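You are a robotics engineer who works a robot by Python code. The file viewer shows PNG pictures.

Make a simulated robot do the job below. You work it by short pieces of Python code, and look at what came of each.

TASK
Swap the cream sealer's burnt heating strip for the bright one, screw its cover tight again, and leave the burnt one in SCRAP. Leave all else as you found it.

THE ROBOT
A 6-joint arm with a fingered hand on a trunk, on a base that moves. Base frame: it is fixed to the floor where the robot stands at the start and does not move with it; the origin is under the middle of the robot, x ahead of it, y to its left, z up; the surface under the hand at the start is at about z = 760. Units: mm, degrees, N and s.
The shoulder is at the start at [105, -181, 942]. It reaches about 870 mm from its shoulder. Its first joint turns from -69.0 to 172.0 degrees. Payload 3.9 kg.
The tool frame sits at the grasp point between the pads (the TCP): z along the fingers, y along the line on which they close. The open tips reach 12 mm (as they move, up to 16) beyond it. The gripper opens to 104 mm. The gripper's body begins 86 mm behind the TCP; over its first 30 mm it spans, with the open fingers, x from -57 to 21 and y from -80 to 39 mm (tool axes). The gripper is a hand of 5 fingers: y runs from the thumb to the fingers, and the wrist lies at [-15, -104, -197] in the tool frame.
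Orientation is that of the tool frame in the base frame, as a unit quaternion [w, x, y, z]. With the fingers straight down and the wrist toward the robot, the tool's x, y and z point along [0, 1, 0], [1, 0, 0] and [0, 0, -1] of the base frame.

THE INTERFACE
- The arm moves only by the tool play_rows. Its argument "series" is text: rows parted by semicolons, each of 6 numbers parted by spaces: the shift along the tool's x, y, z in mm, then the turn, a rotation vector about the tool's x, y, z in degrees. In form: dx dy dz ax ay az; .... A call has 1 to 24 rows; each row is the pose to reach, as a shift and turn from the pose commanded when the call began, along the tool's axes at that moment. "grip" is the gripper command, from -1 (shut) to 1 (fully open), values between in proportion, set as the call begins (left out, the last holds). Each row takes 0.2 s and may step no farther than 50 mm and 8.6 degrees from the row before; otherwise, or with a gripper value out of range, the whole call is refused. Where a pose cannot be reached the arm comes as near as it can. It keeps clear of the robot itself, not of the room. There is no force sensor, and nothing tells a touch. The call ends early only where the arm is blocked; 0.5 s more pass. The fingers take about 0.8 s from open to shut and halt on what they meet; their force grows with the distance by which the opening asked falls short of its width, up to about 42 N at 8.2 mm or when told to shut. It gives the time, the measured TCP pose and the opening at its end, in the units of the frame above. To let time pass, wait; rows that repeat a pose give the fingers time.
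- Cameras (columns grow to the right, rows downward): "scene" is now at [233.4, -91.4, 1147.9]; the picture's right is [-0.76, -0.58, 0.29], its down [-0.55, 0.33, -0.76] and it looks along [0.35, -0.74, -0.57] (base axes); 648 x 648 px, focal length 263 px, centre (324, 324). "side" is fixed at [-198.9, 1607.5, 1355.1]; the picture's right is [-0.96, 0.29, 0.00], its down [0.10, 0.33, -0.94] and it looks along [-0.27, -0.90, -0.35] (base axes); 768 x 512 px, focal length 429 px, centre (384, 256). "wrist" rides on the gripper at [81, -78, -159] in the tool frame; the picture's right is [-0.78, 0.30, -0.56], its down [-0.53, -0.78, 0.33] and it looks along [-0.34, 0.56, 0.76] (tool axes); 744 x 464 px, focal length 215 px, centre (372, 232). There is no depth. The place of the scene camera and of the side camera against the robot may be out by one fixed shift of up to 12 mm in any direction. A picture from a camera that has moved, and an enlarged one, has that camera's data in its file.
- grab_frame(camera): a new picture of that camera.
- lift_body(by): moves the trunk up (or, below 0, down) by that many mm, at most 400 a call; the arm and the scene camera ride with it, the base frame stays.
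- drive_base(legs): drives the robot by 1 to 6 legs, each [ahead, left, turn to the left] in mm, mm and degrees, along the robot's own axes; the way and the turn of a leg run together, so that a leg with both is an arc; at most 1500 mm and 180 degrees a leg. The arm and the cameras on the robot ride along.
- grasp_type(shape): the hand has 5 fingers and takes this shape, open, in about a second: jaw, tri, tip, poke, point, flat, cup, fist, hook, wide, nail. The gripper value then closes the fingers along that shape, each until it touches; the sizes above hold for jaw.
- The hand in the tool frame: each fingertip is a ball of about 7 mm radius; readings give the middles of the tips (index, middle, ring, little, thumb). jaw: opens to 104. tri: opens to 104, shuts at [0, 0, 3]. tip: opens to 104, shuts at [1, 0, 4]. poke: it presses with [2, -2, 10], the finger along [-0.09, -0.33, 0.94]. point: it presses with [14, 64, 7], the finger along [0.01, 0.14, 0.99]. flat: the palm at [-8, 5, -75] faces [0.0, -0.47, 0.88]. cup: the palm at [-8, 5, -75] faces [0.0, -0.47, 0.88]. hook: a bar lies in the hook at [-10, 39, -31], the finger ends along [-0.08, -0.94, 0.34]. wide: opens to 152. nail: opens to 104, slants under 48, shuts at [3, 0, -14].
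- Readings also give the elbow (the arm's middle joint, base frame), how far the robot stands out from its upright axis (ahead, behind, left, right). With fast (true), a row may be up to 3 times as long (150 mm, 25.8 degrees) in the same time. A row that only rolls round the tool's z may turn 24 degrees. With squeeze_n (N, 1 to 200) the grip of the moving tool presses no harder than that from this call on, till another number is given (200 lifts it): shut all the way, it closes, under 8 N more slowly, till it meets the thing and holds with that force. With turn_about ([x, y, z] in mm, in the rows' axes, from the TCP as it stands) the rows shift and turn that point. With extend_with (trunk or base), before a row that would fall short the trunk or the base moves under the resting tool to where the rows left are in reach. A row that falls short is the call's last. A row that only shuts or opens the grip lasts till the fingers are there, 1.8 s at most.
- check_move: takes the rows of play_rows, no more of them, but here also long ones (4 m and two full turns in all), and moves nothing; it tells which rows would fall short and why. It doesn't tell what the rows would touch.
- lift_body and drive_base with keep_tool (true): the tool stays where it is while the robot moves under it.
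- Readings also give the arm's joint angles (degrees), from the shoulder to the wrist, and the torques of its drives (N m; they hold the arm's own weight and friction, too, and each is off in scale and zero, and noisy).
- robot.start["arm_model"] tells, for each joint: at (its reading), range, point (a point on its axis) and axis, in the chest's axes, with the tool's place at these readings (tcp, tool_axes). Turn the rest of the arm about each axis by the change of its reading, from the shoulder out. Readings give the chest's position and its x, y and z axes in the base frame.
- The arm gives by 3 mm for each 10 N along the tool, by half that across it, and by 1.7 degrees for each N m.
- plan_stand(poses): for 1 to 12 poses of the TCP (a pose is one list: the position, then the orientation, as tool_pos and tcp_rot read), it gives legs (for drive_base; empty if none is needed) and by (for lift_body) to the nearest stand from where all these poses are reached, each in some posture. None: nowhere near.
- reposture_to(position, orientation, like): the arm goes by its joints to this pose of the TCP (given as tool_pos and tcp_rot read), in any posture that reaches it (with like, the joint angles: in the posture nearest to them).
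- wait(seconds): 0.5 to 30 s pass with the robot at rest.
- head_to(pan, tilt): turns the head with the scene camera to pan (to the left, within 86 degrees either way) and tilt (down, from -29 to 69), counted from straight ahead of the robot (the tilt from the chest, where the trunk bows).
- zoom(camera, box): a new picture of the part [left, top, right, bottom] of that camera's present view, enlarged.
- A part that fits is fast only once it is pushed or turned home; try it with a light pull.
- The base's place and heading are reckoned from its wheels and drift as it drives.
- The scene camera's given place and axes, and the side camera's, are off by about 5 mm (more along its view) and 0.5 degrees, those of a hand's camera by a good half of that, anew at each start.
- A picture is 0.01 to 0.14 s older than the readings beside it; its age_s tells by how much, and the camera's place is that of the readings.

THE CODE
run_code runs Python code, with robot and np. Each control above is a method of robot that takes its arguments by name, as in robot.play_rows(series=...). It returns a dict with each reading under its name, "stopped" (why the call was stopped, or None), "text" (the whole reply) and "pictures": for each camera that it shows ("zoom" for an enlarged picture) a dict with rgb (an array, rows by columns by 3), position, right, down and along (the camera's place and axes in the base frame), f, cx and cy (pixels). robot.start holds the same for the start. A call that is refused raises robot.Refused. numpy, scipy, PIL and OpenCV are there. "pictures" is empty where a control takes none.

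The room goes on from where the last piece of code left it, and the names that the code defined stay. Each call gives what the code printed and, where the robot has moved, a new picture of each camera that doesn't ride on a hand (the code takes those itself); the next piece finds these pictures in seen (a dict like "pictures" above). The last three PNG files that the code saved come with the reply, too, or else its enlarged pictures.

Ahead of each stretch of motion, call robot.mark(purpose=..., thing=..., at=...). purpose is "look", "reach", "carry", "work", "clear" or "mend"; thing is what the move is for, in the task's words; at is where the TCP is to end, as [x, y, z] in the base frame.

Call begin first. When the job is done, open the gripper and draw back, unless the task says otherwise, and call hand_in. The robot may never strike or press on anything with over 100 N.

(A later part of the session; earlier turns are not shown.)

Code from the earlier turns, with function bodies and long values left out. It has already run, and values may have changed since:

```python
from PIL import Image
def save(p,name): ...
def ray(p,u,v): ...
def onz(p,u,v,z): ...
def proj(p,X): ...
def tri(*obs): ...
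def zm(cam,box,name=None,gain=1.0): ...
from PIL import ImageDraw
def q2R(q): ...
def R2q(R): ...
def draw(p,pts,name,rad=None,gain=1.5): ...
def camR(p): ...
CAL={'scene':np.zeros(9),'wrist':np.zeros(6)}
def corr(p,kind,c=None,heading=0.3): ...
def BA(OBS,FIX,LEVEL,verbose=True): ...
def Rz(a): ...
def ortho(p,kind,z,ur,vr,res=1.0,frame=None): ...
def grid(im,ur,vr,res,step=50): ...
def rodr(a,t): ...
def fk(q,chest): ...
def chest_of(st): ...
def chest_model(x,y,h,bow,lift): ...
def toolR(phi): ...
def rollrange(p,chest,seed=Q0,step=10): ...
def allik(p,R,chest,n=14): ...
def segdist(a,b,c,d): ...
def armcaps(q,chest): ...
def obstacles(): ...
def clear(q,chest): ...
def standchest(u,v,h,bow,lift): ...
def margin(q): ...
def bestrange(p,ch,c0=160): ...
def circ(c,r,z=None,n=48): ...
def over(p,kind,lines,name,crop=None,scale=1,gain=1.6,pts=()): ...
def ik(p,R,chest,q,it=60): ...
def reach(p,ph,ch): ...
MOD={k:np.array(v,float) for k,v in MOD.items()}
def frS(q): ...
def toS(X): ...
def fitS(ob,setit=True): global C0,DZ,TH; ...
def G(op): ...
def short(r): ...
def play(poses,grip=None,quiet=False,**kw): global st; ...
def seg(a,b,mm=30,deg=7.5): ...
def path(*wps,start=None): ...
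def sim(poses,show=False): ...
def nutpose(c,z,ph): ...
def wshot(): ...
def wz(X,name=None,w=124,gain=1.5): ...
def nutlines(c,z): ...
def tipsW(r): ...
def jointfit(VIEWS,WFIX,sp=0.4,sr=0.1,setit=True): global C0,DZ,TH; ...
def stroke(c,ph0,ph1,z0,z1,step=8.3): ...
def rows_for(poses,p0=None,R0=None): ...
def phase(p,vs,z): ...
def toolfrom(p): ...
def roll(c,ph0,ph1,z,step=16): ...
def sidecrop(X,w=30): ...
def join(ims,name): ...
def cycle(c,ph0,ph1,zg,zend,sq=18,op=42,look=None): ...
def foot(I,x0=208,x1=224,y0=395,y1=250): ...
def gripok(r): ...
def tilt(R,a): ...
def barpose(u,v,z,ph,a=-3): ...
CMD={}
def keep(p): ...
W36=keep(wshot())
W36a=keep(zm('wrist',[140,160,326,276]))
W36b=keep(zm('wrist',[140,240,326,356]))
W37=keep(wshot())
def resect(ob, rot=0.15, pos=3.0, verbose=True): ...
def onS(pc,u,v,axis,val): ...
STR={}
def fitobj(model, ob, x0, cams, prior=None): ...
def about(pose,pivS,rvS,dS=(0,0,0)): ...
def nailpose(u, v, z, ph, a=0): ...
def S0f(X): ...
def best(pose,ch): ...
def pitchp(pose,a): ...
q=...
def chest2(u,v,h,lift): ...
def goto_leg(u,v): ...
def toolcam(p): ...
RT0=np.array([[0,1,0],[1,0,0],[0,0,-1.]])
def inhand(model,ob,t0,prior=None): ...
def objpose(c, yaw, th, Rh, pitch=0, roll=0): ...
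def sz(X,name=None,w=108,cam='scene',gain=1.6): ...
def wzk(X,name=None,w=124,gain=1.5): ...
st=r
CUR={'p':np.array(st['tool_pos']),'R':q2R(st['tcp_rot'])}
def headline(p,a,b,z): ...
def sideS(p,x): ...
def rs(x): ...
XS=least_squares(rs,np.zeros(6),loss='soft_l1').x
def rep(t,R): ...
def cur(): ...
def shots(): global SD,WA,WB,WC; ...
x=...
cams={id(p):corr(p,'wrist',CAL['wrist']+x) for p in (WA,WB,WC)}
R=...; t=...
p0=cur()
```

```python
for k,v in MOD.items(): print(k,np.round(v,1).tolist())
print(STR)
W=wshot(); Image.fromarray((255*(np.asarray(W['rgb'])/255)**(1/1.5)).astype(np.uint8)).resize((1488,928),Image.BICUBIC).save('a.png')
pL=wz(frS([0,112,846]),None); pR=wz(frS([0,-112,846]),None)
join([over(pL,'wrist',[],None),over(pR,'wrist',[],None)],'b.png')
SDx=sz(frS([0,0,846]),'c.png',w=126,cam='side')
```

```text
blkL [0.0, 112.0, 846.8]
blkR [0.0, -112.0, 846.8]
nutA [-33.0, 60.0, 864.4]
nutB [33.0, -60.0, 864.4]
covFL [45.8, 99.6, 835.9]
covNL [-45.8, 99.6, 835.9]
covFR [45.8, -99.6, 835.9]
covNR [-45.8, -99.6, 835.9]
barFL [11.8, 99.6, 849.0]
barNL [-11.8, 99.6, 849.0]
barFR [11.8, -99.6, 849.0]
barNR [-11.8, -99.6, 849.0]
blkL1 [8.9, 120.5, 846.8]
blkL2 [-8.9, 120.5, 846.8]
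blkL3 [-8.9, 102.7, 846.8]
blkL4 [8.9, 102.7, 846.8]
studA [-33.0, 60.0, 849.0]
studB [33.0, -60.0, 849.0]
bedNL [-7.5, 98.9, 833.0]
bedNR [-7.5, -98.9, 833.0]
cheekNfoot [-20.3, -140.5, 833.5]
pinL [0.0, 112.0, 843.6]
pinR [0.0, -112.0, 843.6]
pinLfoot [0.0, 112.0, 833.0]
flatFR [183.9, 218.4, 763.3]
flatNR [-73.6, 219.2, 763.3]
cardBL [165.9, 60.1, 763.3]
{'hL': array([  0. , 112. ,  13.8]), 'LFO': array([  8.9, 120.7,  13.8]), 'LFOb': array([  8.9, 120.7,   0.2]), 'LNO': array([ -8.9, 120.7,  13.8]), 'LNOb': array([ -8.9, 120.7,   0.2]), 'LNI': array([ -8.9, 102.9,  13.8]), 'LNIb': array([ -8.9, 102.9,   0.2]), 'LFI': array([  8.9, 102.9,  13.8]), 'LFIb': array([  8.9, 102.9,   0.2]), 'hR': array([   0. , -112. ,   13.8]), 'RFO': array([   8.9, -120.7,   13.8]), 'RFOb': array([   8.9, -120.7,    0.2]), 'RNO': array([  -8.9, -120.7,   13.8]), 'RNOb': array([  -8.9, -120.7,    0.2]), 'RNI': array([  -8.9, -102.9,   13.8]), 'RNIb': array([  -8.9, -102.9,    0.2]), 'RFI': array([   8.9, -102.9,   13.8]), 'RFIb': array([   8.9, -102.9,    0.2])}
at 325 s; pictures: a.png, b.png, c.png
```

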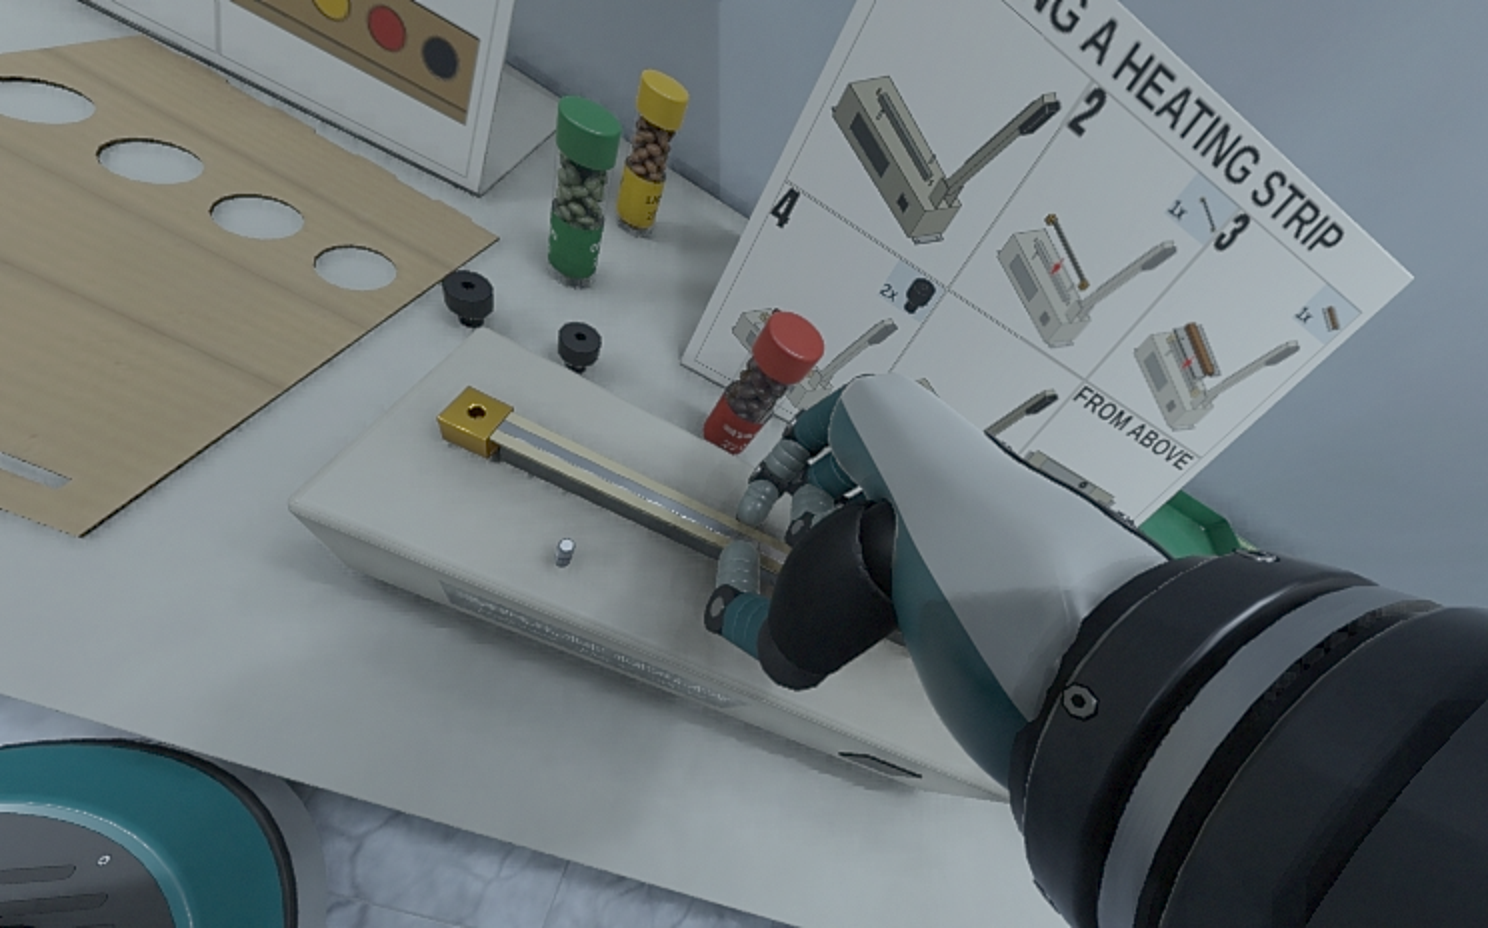

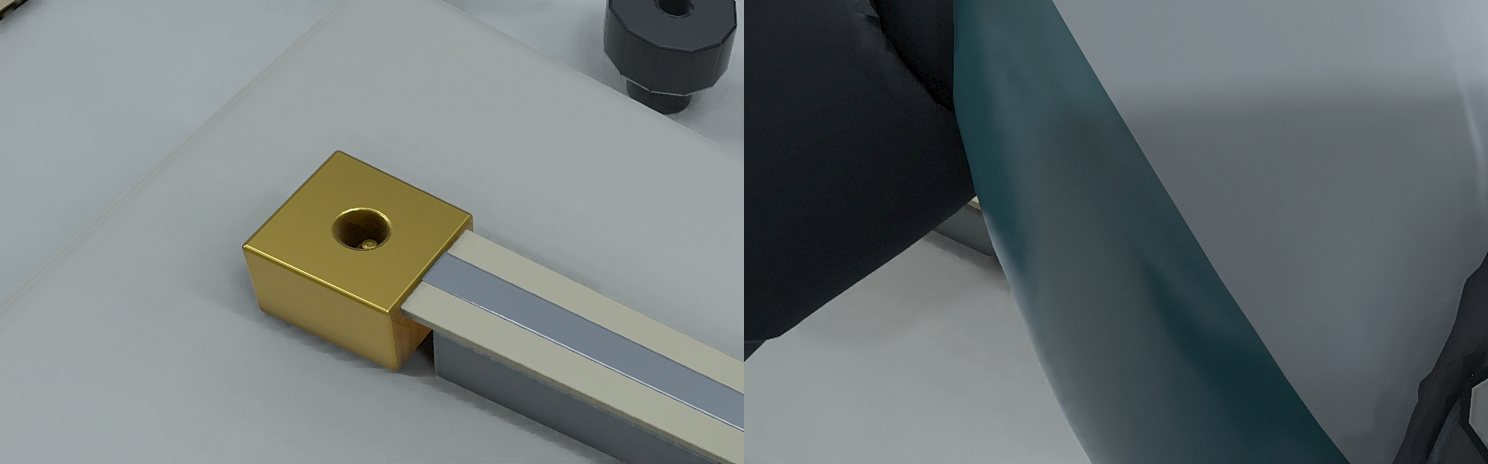

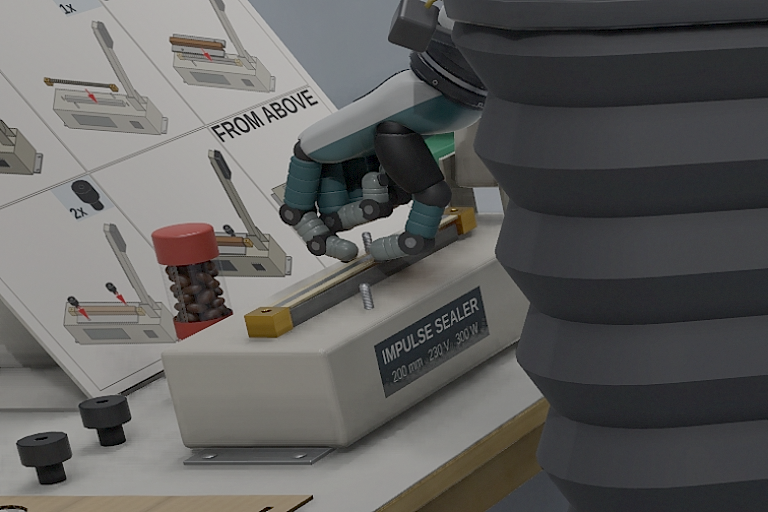

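```python
print(st['opening'] if 'opening' in st else [k for k in st])
p0,R0=cur()
robot.mark(purpose='carry',thing='bright heating strip',at=(p0+[0,0,-1]).tolist())
play([(p0+[0,0,-1],R0)])
S_a=sz(frS([0,-112,846]),None,w=55,cam='side')
robot.mark(purpose='clear',thing='bright heating strip',at=(p0+[0,0,-1]).tolist())
play([cur()],grip=G(22))
S_b=sz(frS([0,-112,846]),None,w=55,cam='side')
join([over(S_a,None,[],None),over(S_b,None,[],None)],'a.png')
pL=wz(frS([0,112,846]),None); pM=wz(frS([0,0,843]),None)
join([over(pL,'wrist',[],None),over(pM,'wrist',[],None)],'b.png')
SDx=sz(frS([0,0,846]),'c.png',w=126,cam='side')
```

```text
6.5
t 325.1 stop None S [  3.2  -0.5 837.7] phi 179.5 err [ 3.2  0.9 -1.8] [ 0.2 -0.6 -0.2] open 6.5
  tips [[3.5, 10.4, -12.0], [-8.8, -3.1, -58.9], [3.2, -14.5, -15.1]] q [-21.1, 49.8, 0.0, 90.5, 43.3, -27.4, 24.8] tq [5.11, 12.45, -0.88, 4.36, -0.85, 0.86, 0.04]
t 326.4 stop None S [  2.6  -0.9 836.1] phi 179.5 err [ 2.5  0.7 -3.4] [ 0.2 -0.6 -0.2] open 22.6
  tips [[3.1, 20.0, -13.4], [-8.9, -4.6, -48.3], [3.5, -19.9, -14.0]] q [-20.9, 49.7, 0.0, 90.3, 43.4, -27.5, 24.6] tq [4.46, 12.73, -0.54, 4.62, -0.86, 0.81, 0.06]
at 326 s; pictures: scene, side, a.png, b.png, c.png
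```

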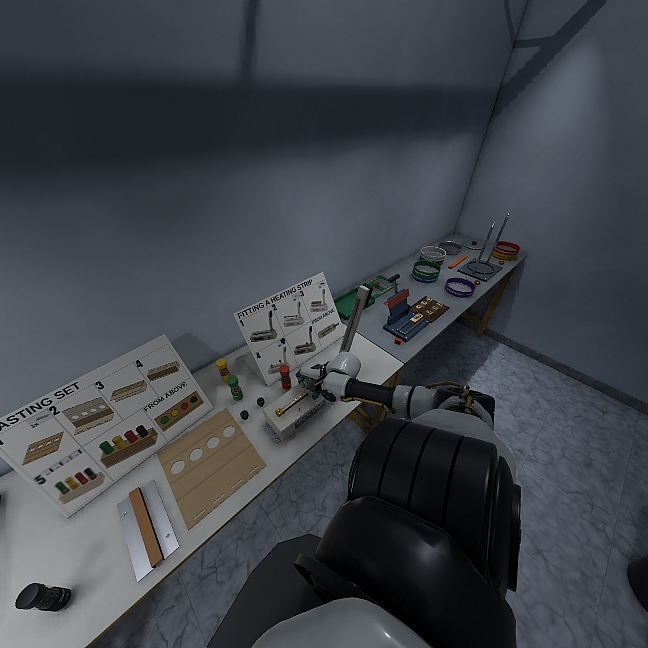

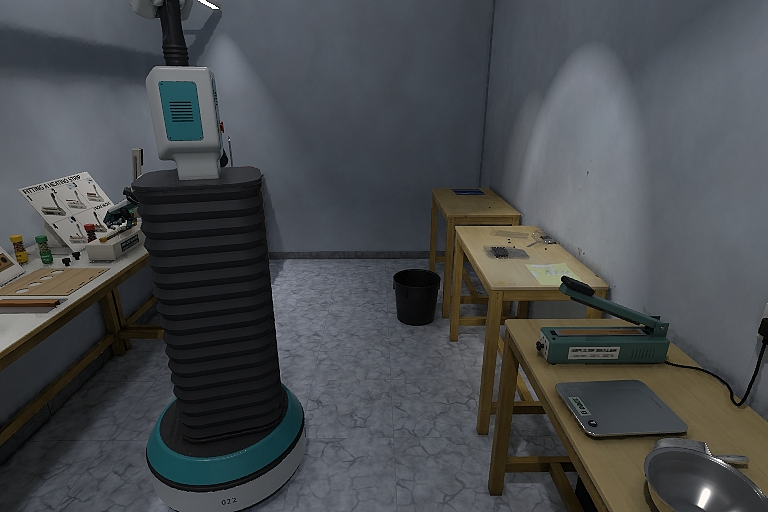

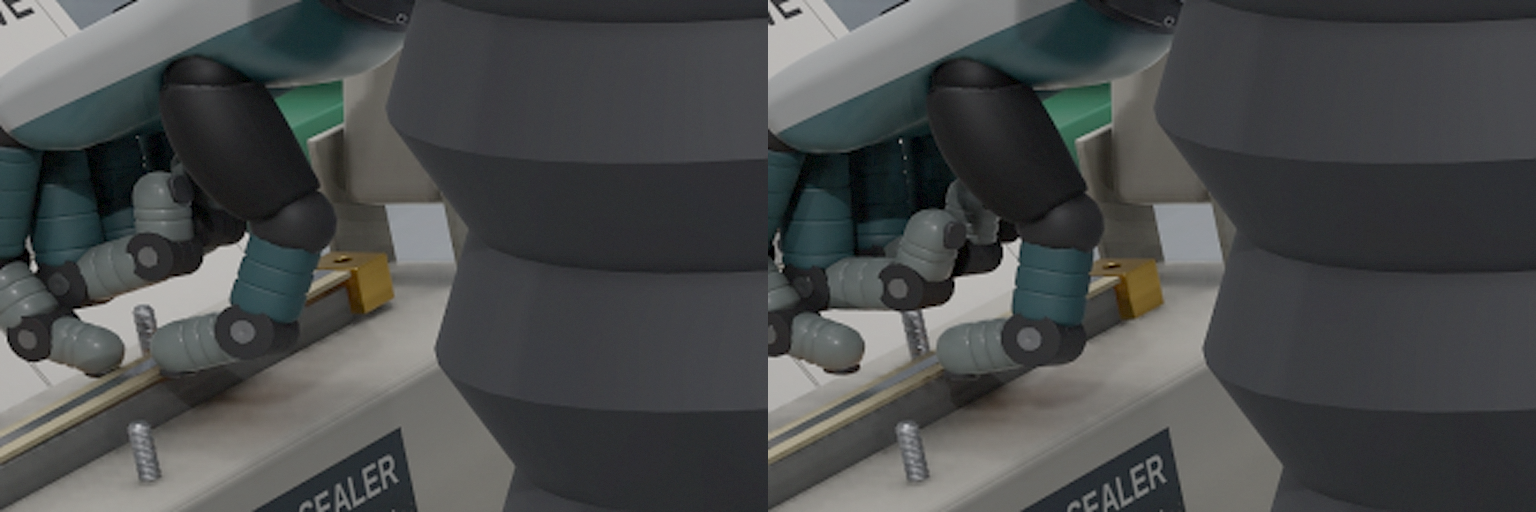

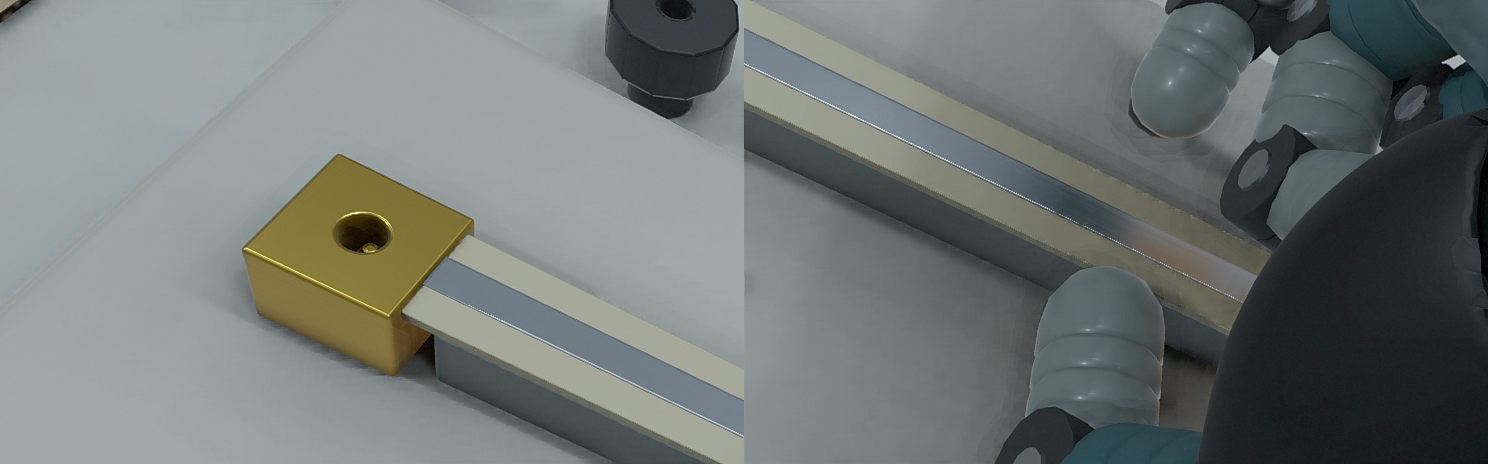

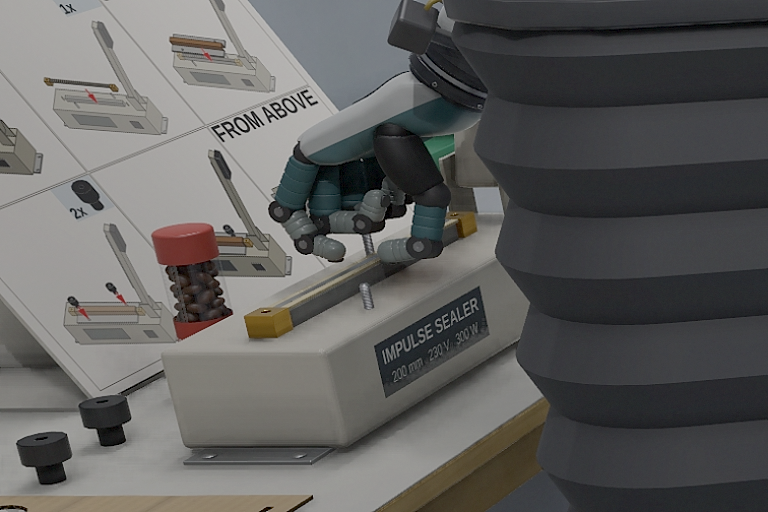

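```python
tgt=barpose(0,8,900,182)
ps=path((CUR['p']+[0,0,22],CUR['R'],12),tgt)
sim(ps)
robot.mark(purpose='clear',thing='bright heating strip',at=tgt[0].tolist())
play(ps,grip=G(28))
W60=keep(wshot())
pL=keep(wz(frS([0,112,846]),None)); pR=keep(wz(frS([0,-90,846]),None))
join([over(pL,'wrist',[],None),over(pR,'wrist',[],None)],'b.png')
Image.fromarray((255*(np.asarray(W60['rgb'])/255)**(1/1.5)).astype(np.uint8)).resize((1488,928),Image.BICUBIC).save('a.png')
SDx=sz(frS([0,0,846]),'c.png',w=126,cam='side')
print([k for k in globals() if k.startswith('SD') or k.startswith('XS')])
```

```text
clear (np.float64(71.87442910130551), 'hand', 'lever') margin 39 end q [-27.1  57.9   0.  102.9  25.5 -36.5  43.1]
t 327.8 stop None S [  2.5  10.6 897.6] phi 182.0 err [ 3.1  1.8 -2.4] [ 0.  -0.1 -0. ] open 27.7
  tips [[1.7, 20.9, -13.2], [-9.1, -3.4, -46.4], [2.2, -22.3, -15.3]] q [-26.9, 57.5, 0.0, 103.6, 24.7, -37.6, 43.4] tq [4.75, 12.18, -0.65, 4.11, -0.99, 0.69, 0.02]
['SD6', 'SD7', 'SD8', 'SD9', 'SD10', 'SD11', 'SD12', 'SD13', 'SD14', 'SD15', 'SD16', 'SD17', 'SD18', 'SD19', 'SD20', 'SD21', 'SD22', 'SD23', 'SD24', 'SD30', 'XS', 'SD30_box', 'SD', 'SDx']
at 328 s; pictures: scene, side, b.png, a.png, c.png
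```

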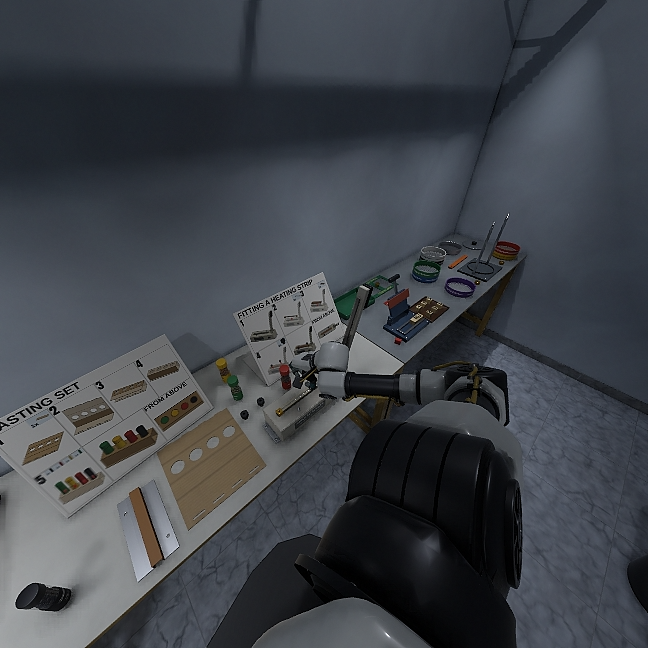

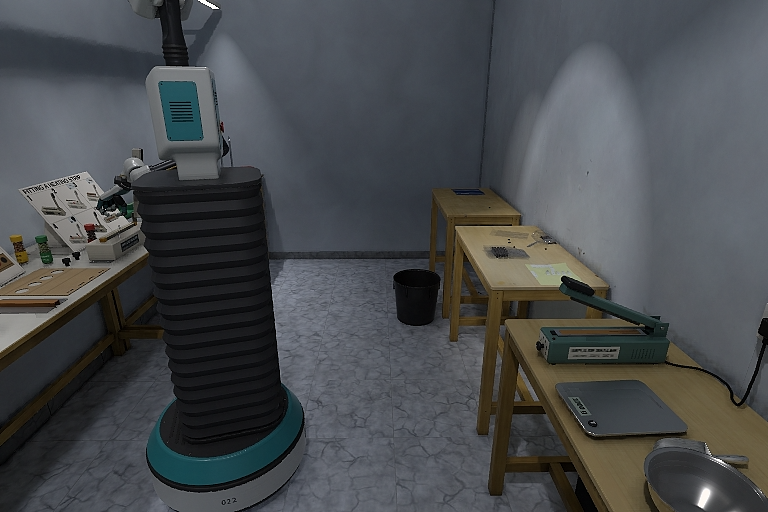

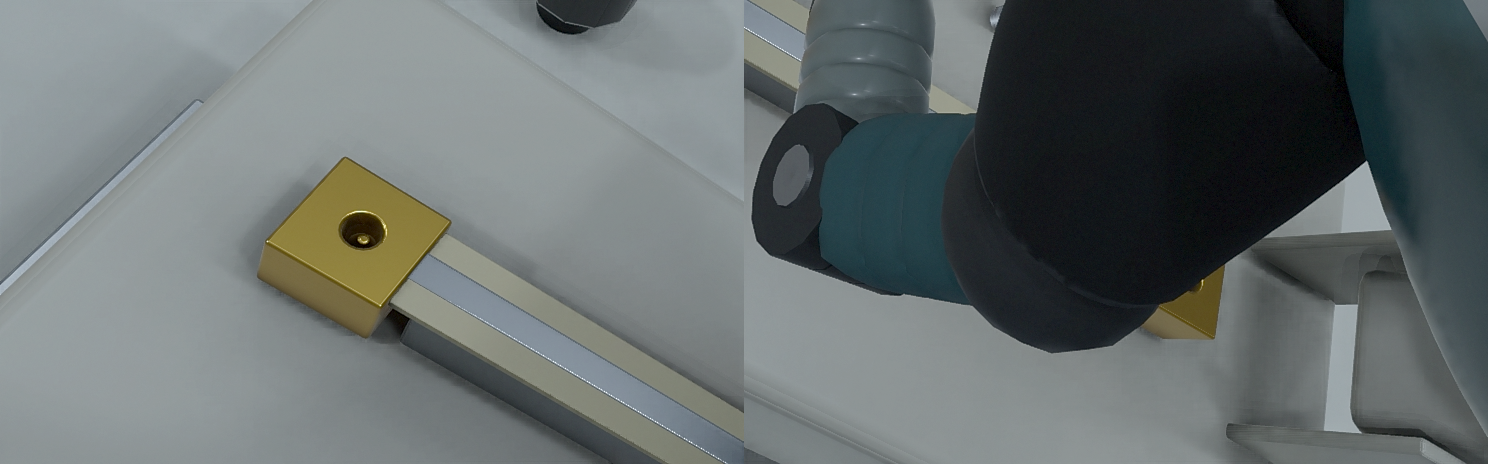

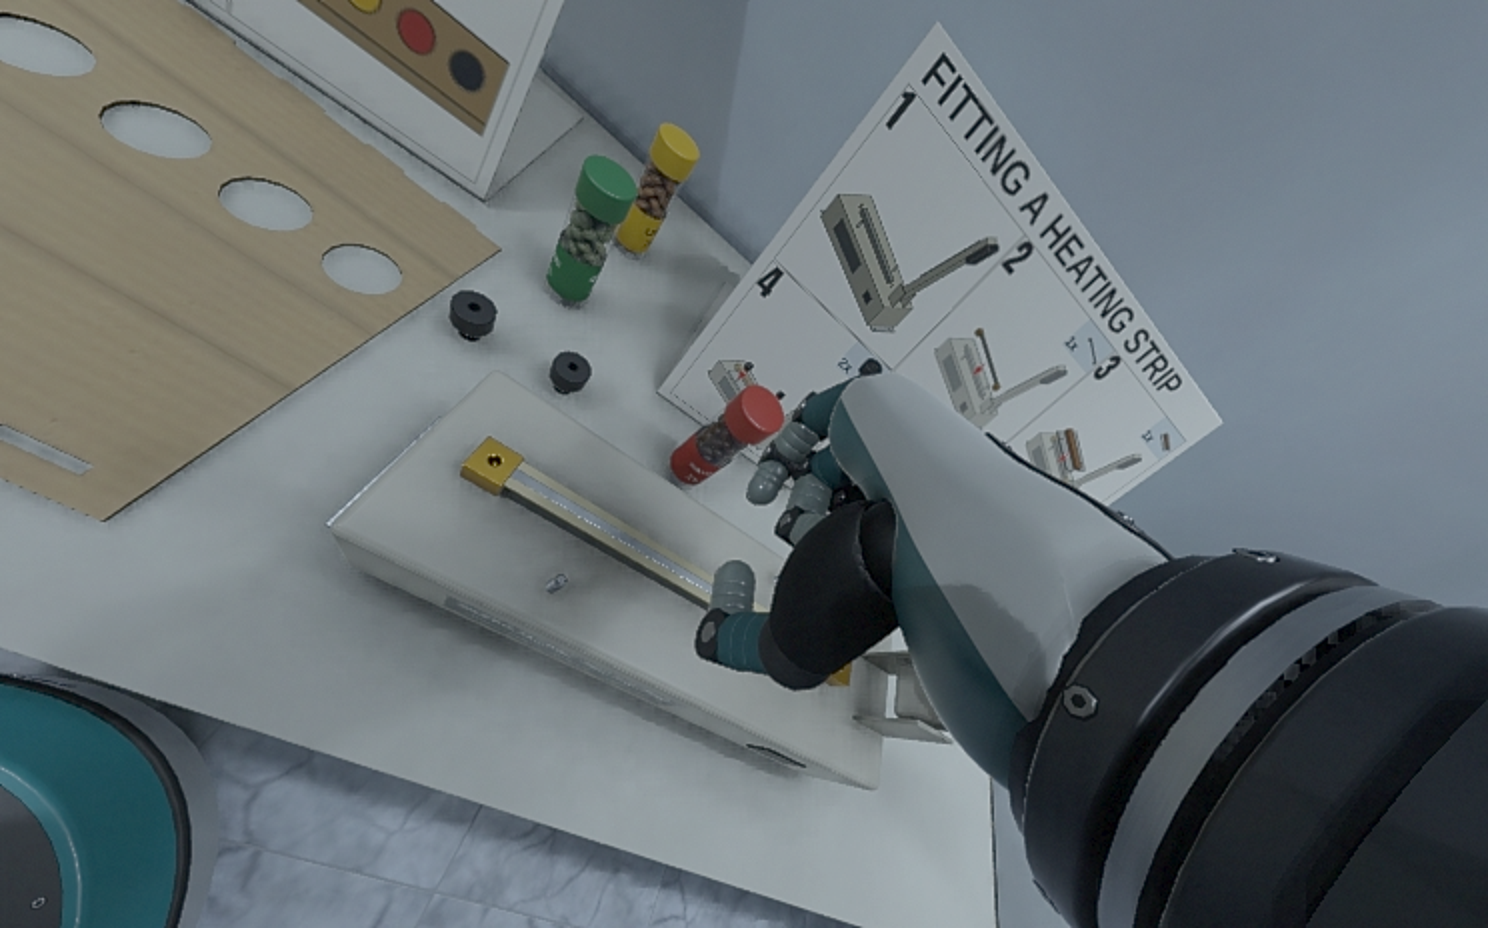

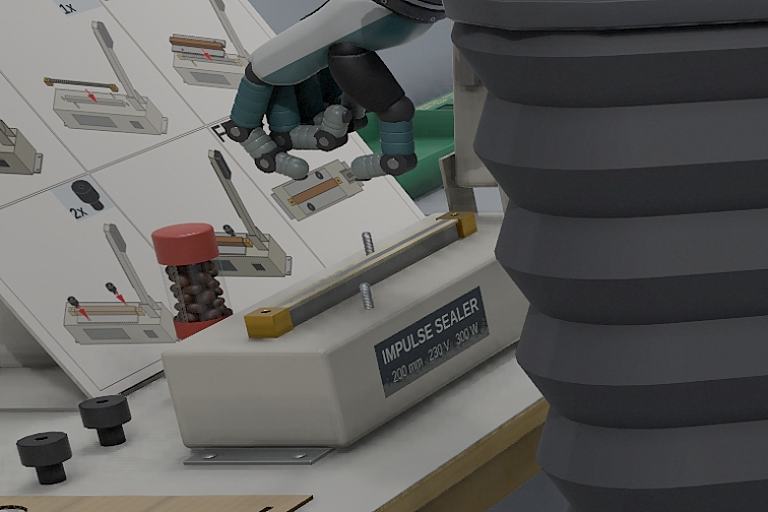

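```python
def cropat(p,X,w=70,s=4,gain=1.8):
    q=sideS(p,XS); u,v=proj(q,X); k=p['f']/ (429*768/126)
    im=np.asarray(p['rgb']).astype(float); im=(255*(im/255)**(1/gain)).astype(np.uint8)
    I=Image.fromarray(im).transform((w*s,w*s),Image.AFFINE,(k/s,0,u-k*w/2,0,k/s,v-k*w/2),Image.BICUBIC)
    D=ImageDraw.Draw(I); c=w*s/2; D.line([c-6,c,c+6,c],fill=(255,0,0)); D.line([c,c-6,c,c+6],fill=(255,0,0))
    return I
names=['SD6','SD12','SD22','SD23','SD24','SD30','SDx']
for n in names: print(n, round(globals()[n]['f']), round(globals()[n]['cx']),round(globals()[n]['cy']))
join([cropat(globals()[n],frS([0,112,846.8]),s=3) for n in names],'a.png')
join([cropat(globals()[n],frS([0,-112,846.8]),s=3) for n in names],'b.png')
```

```text
SD6 4672 3304 512
SD12 6587 4439 663
SD22 6862 4608 704
SD23 6862 4608 704
SD24 6587 4454 755
SD30 5934 4016 664
SDx 2614 1981 421
at 328 s; pictures: a.png, b.png
```

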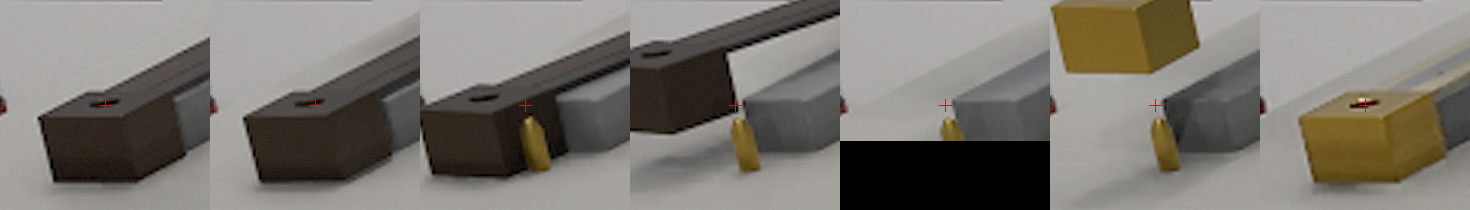

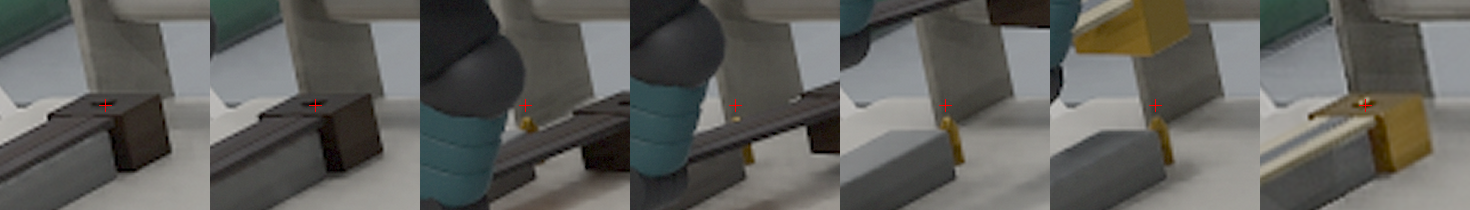

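```python
pS=sz(frS([10,520,770]),None,w=150)
def covlines(c,yaw,zb):
    R=Rz(yaw); L=[]
    for hw,z in ((45.8,zb+2.9),(11.8,zb+16)):
        L.append([frS(R@np.array([a*hw,b*99.6,0])+[c[0],c[1],z]) for a,b in ((1,1),(1,-1),(-1,-1),(-1,1),(1,1))])
    return L
over(pS,'scene',covlines((10,520),90,762),'a.png',scale=1.5)
ps=path(barpose(-10,120,910,205),barpose(0,400,885,262),barpose(10,520,830,270),barpose(10,520,778,270))
print(len(ps)); sim(ps)
for k in range(0,len(ps),3):
    q,ok=ik(ps[k][0],ps[k][1],chest_of(st),np.array(st['joint angles']) if k==0 else q); print(k,ok,np.round(q),round(margin(q)))
print(robot.check_move(series=rows_for(ps[:24]))['text'])
```

```text
21
clear (np.float64(140.84222991637037), 'hand', 'lever') margin 10 end q [ 34.9 -11.    0.   41.5  31.2 -64.6 -79.4]
0 True [-26.  56.   0. 106.  28. -38.  35.] 38
3 True [-18.  46.   0. 112.  38. -48.  10.] 32
6 True [ -6.  31.   0. 111.  42. -63. -17.] 33
9 True [  4.  16.   0. 106.  41. -77. -37.] 38
12 True [ 14.   3.   0.  95.  37. -87. -55.] 26
15 True [ 21.  -6.   0.  80.  31. -85. -66.] 17
18 True [ 30. -13.   0.  59.  27. -76. -73.] 10
every row is in reach
fingertips at the last pose, as now bent (base frame): [[503.0, 180.0, 789.0], [506.0, 152.0, 822.0], [520.0, 144.0, 830.0], [532.0, 139.0, 836.0], [491.0, 139.0, 789.0]]
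at 328 s; pictures: scene, side, a.png
```

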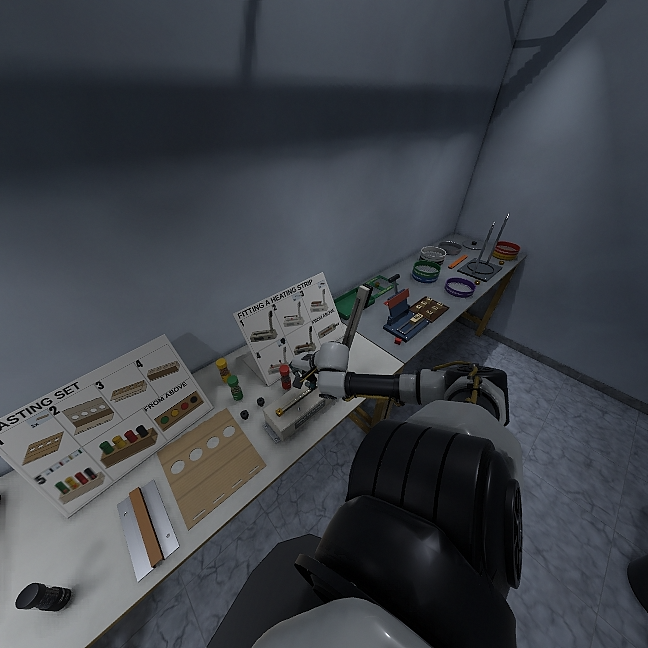

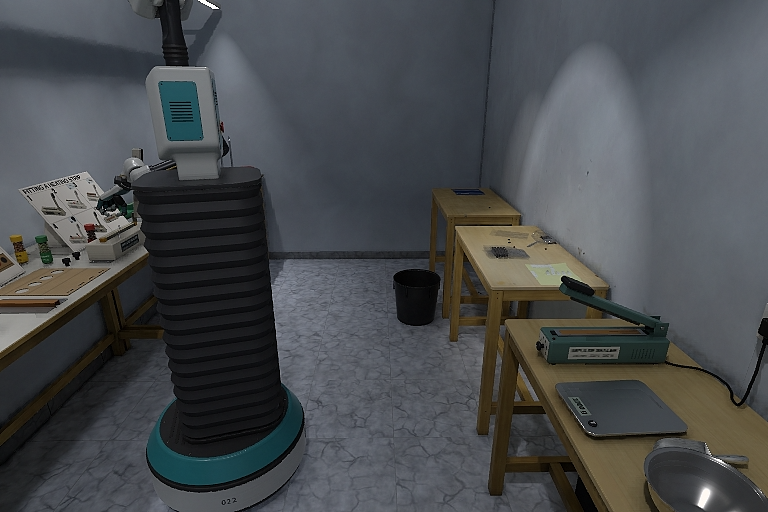

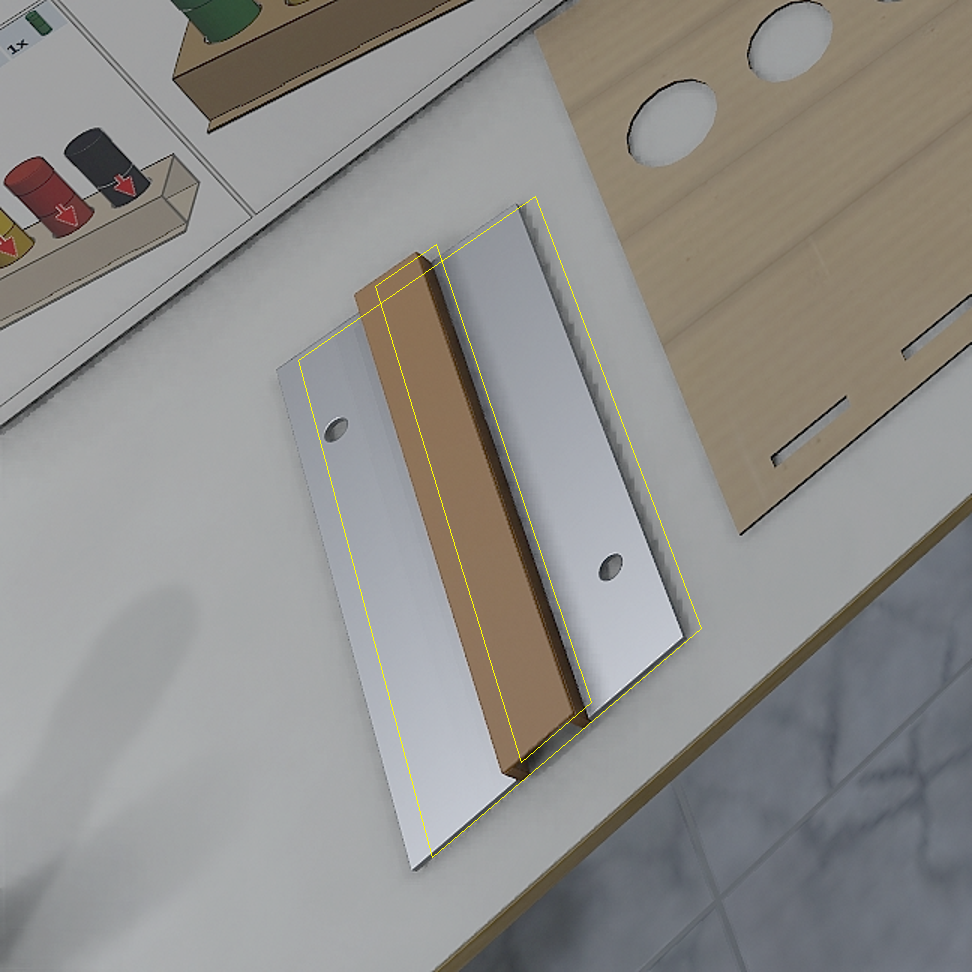

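```python
tgt=barpose(10,526,822,270)
robot.mark(purpose='reach',thing='cover',at=barpose(10,526,778,270)[0].tolist())
st=robot.grasp_type(shape='tri')
ps=path(barpose(-10,120,910,205),barpose(0,400,885,258),tgt)
play(ps,grip=G(46))
W61=keep(wshot())
over(W61,'wrist',covlines((10,526),90,762),'a.png',scale=2)
```

```text
t 334.0 stop None S [ 10.2 529.2 819.2] phi 270.3 err [ 1.1  3.1 -2.8] [ 0.1 -0.2 -0.3] open 45.7
  tips [[8.5, 30.2, 3.5], [-8.5, 30.7, 4.2], [0.8, -30.1, 3.4]] q [30.7, -13.2, 0.0, 56.3, 26.5, -73.5, -73.5] tq [15.0, -3.41, -0.59, 7.12, 0.06, 0.1, 0.01]
at 334 s; pictures: scene, side, a.png
```

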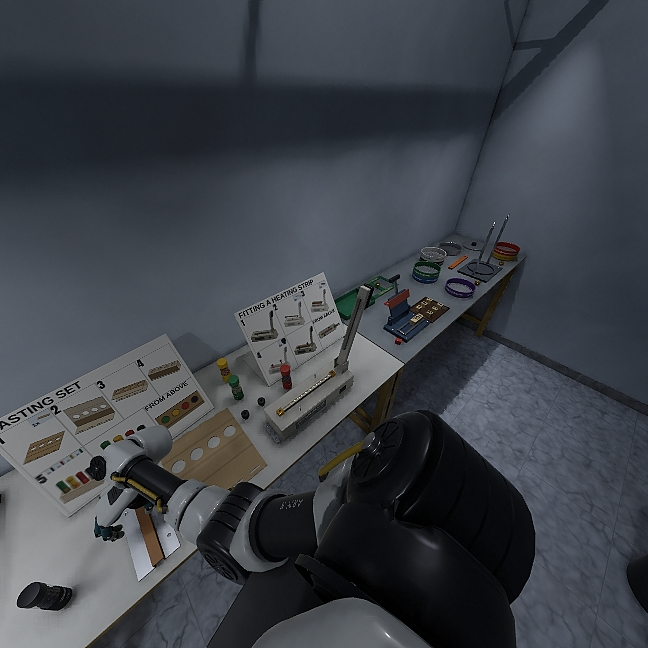

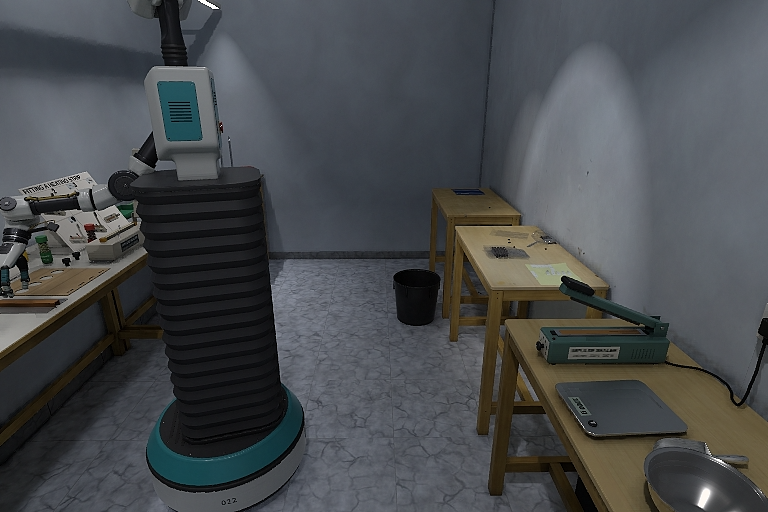

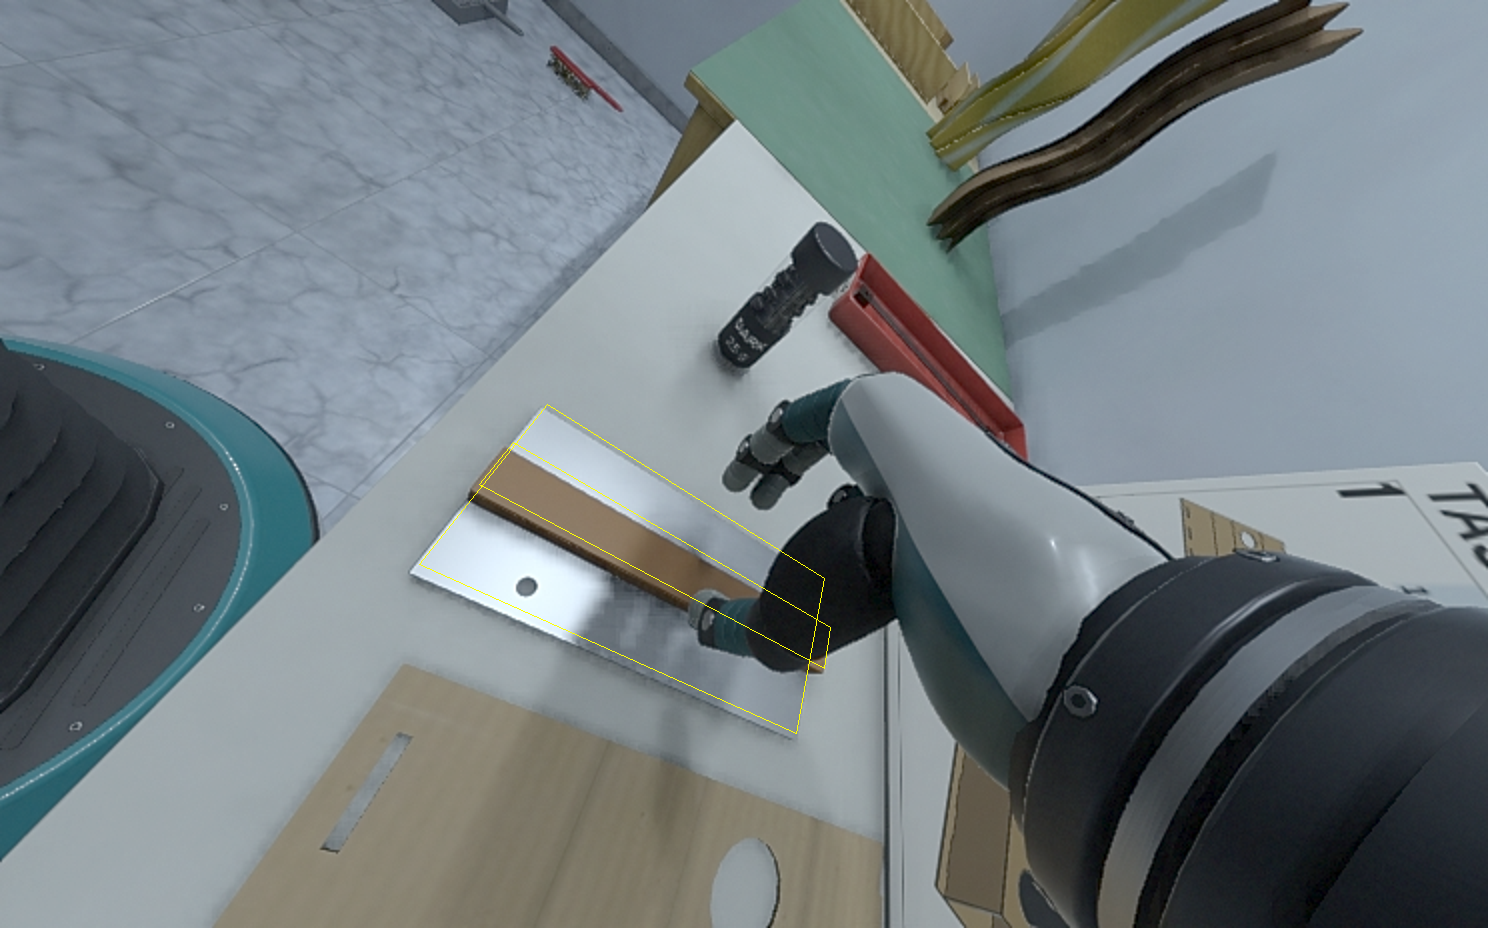

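```python
W61a=keep(zm('wrist',[195,195,319,272],'a.png',1.3)); W61b=keep(zm('wrist',[195,235,319,312],'b.png',1.3)); W61c=keep(zm('wrist',[330,305,454,382],'c.png',1.3))
print(RT0)
```

```text
[[ 0.  1.  0.]
 [ 1.  0.  0.]
 [ 0.  0. -1.]]
at 334 s; pictures: a.png, b.png, c.png
```

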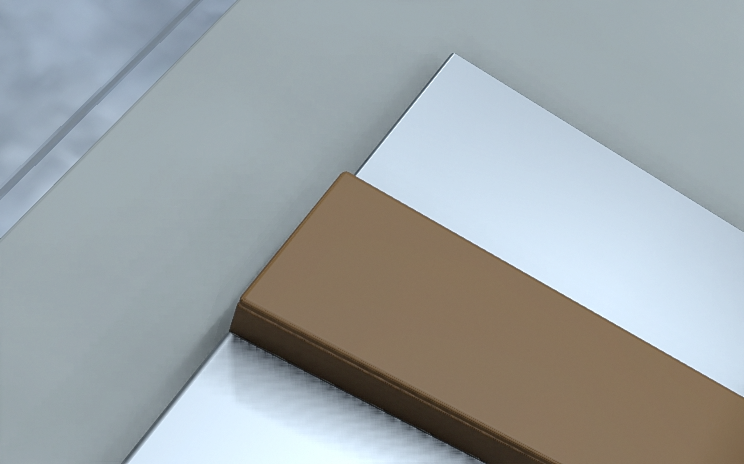

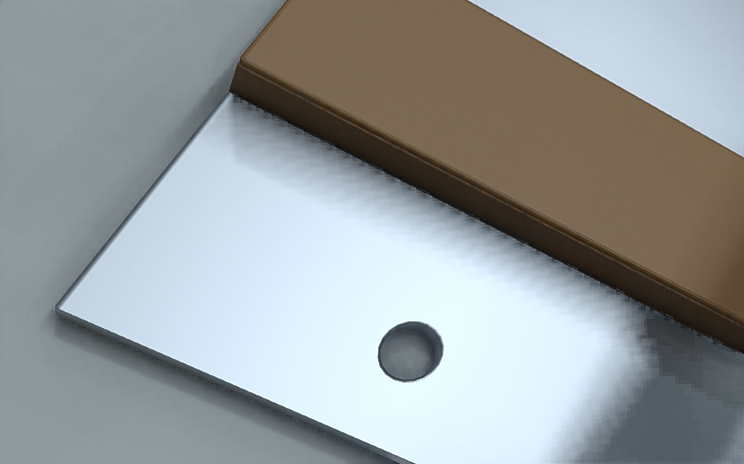

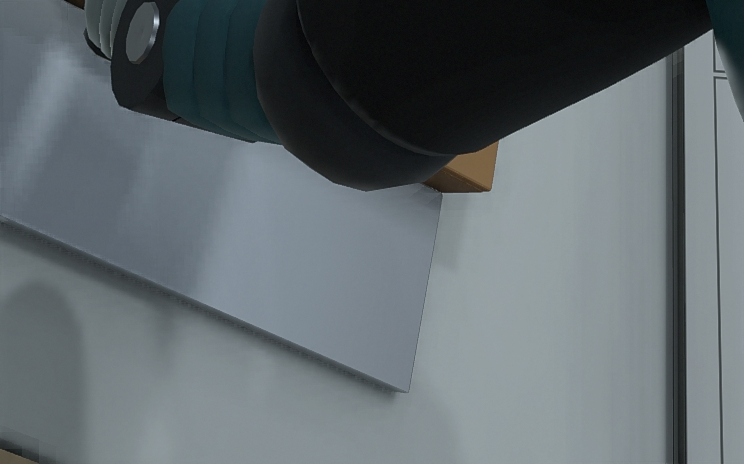

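```python
over(W36,'wrist',[],'a.png',scale=2)
join([over(W36a,'wrist',[],None),over(W36b,'wrist',[],None)],'b.png')
over(W37,'wrist',[],'c.png',scale=2)
for p in (W36,W36a,W36b,W37): print(p['f'],p['cx'],p['cy'],id(p) in CMD)
```

```text
214.9 372.0 232.0 True
859.4 928.0 288.0 True
859.4 928.0 -32.0 True
214.9 372.0 232.0 True
at 334 s; pictures: a.png, b.png, c.png
```

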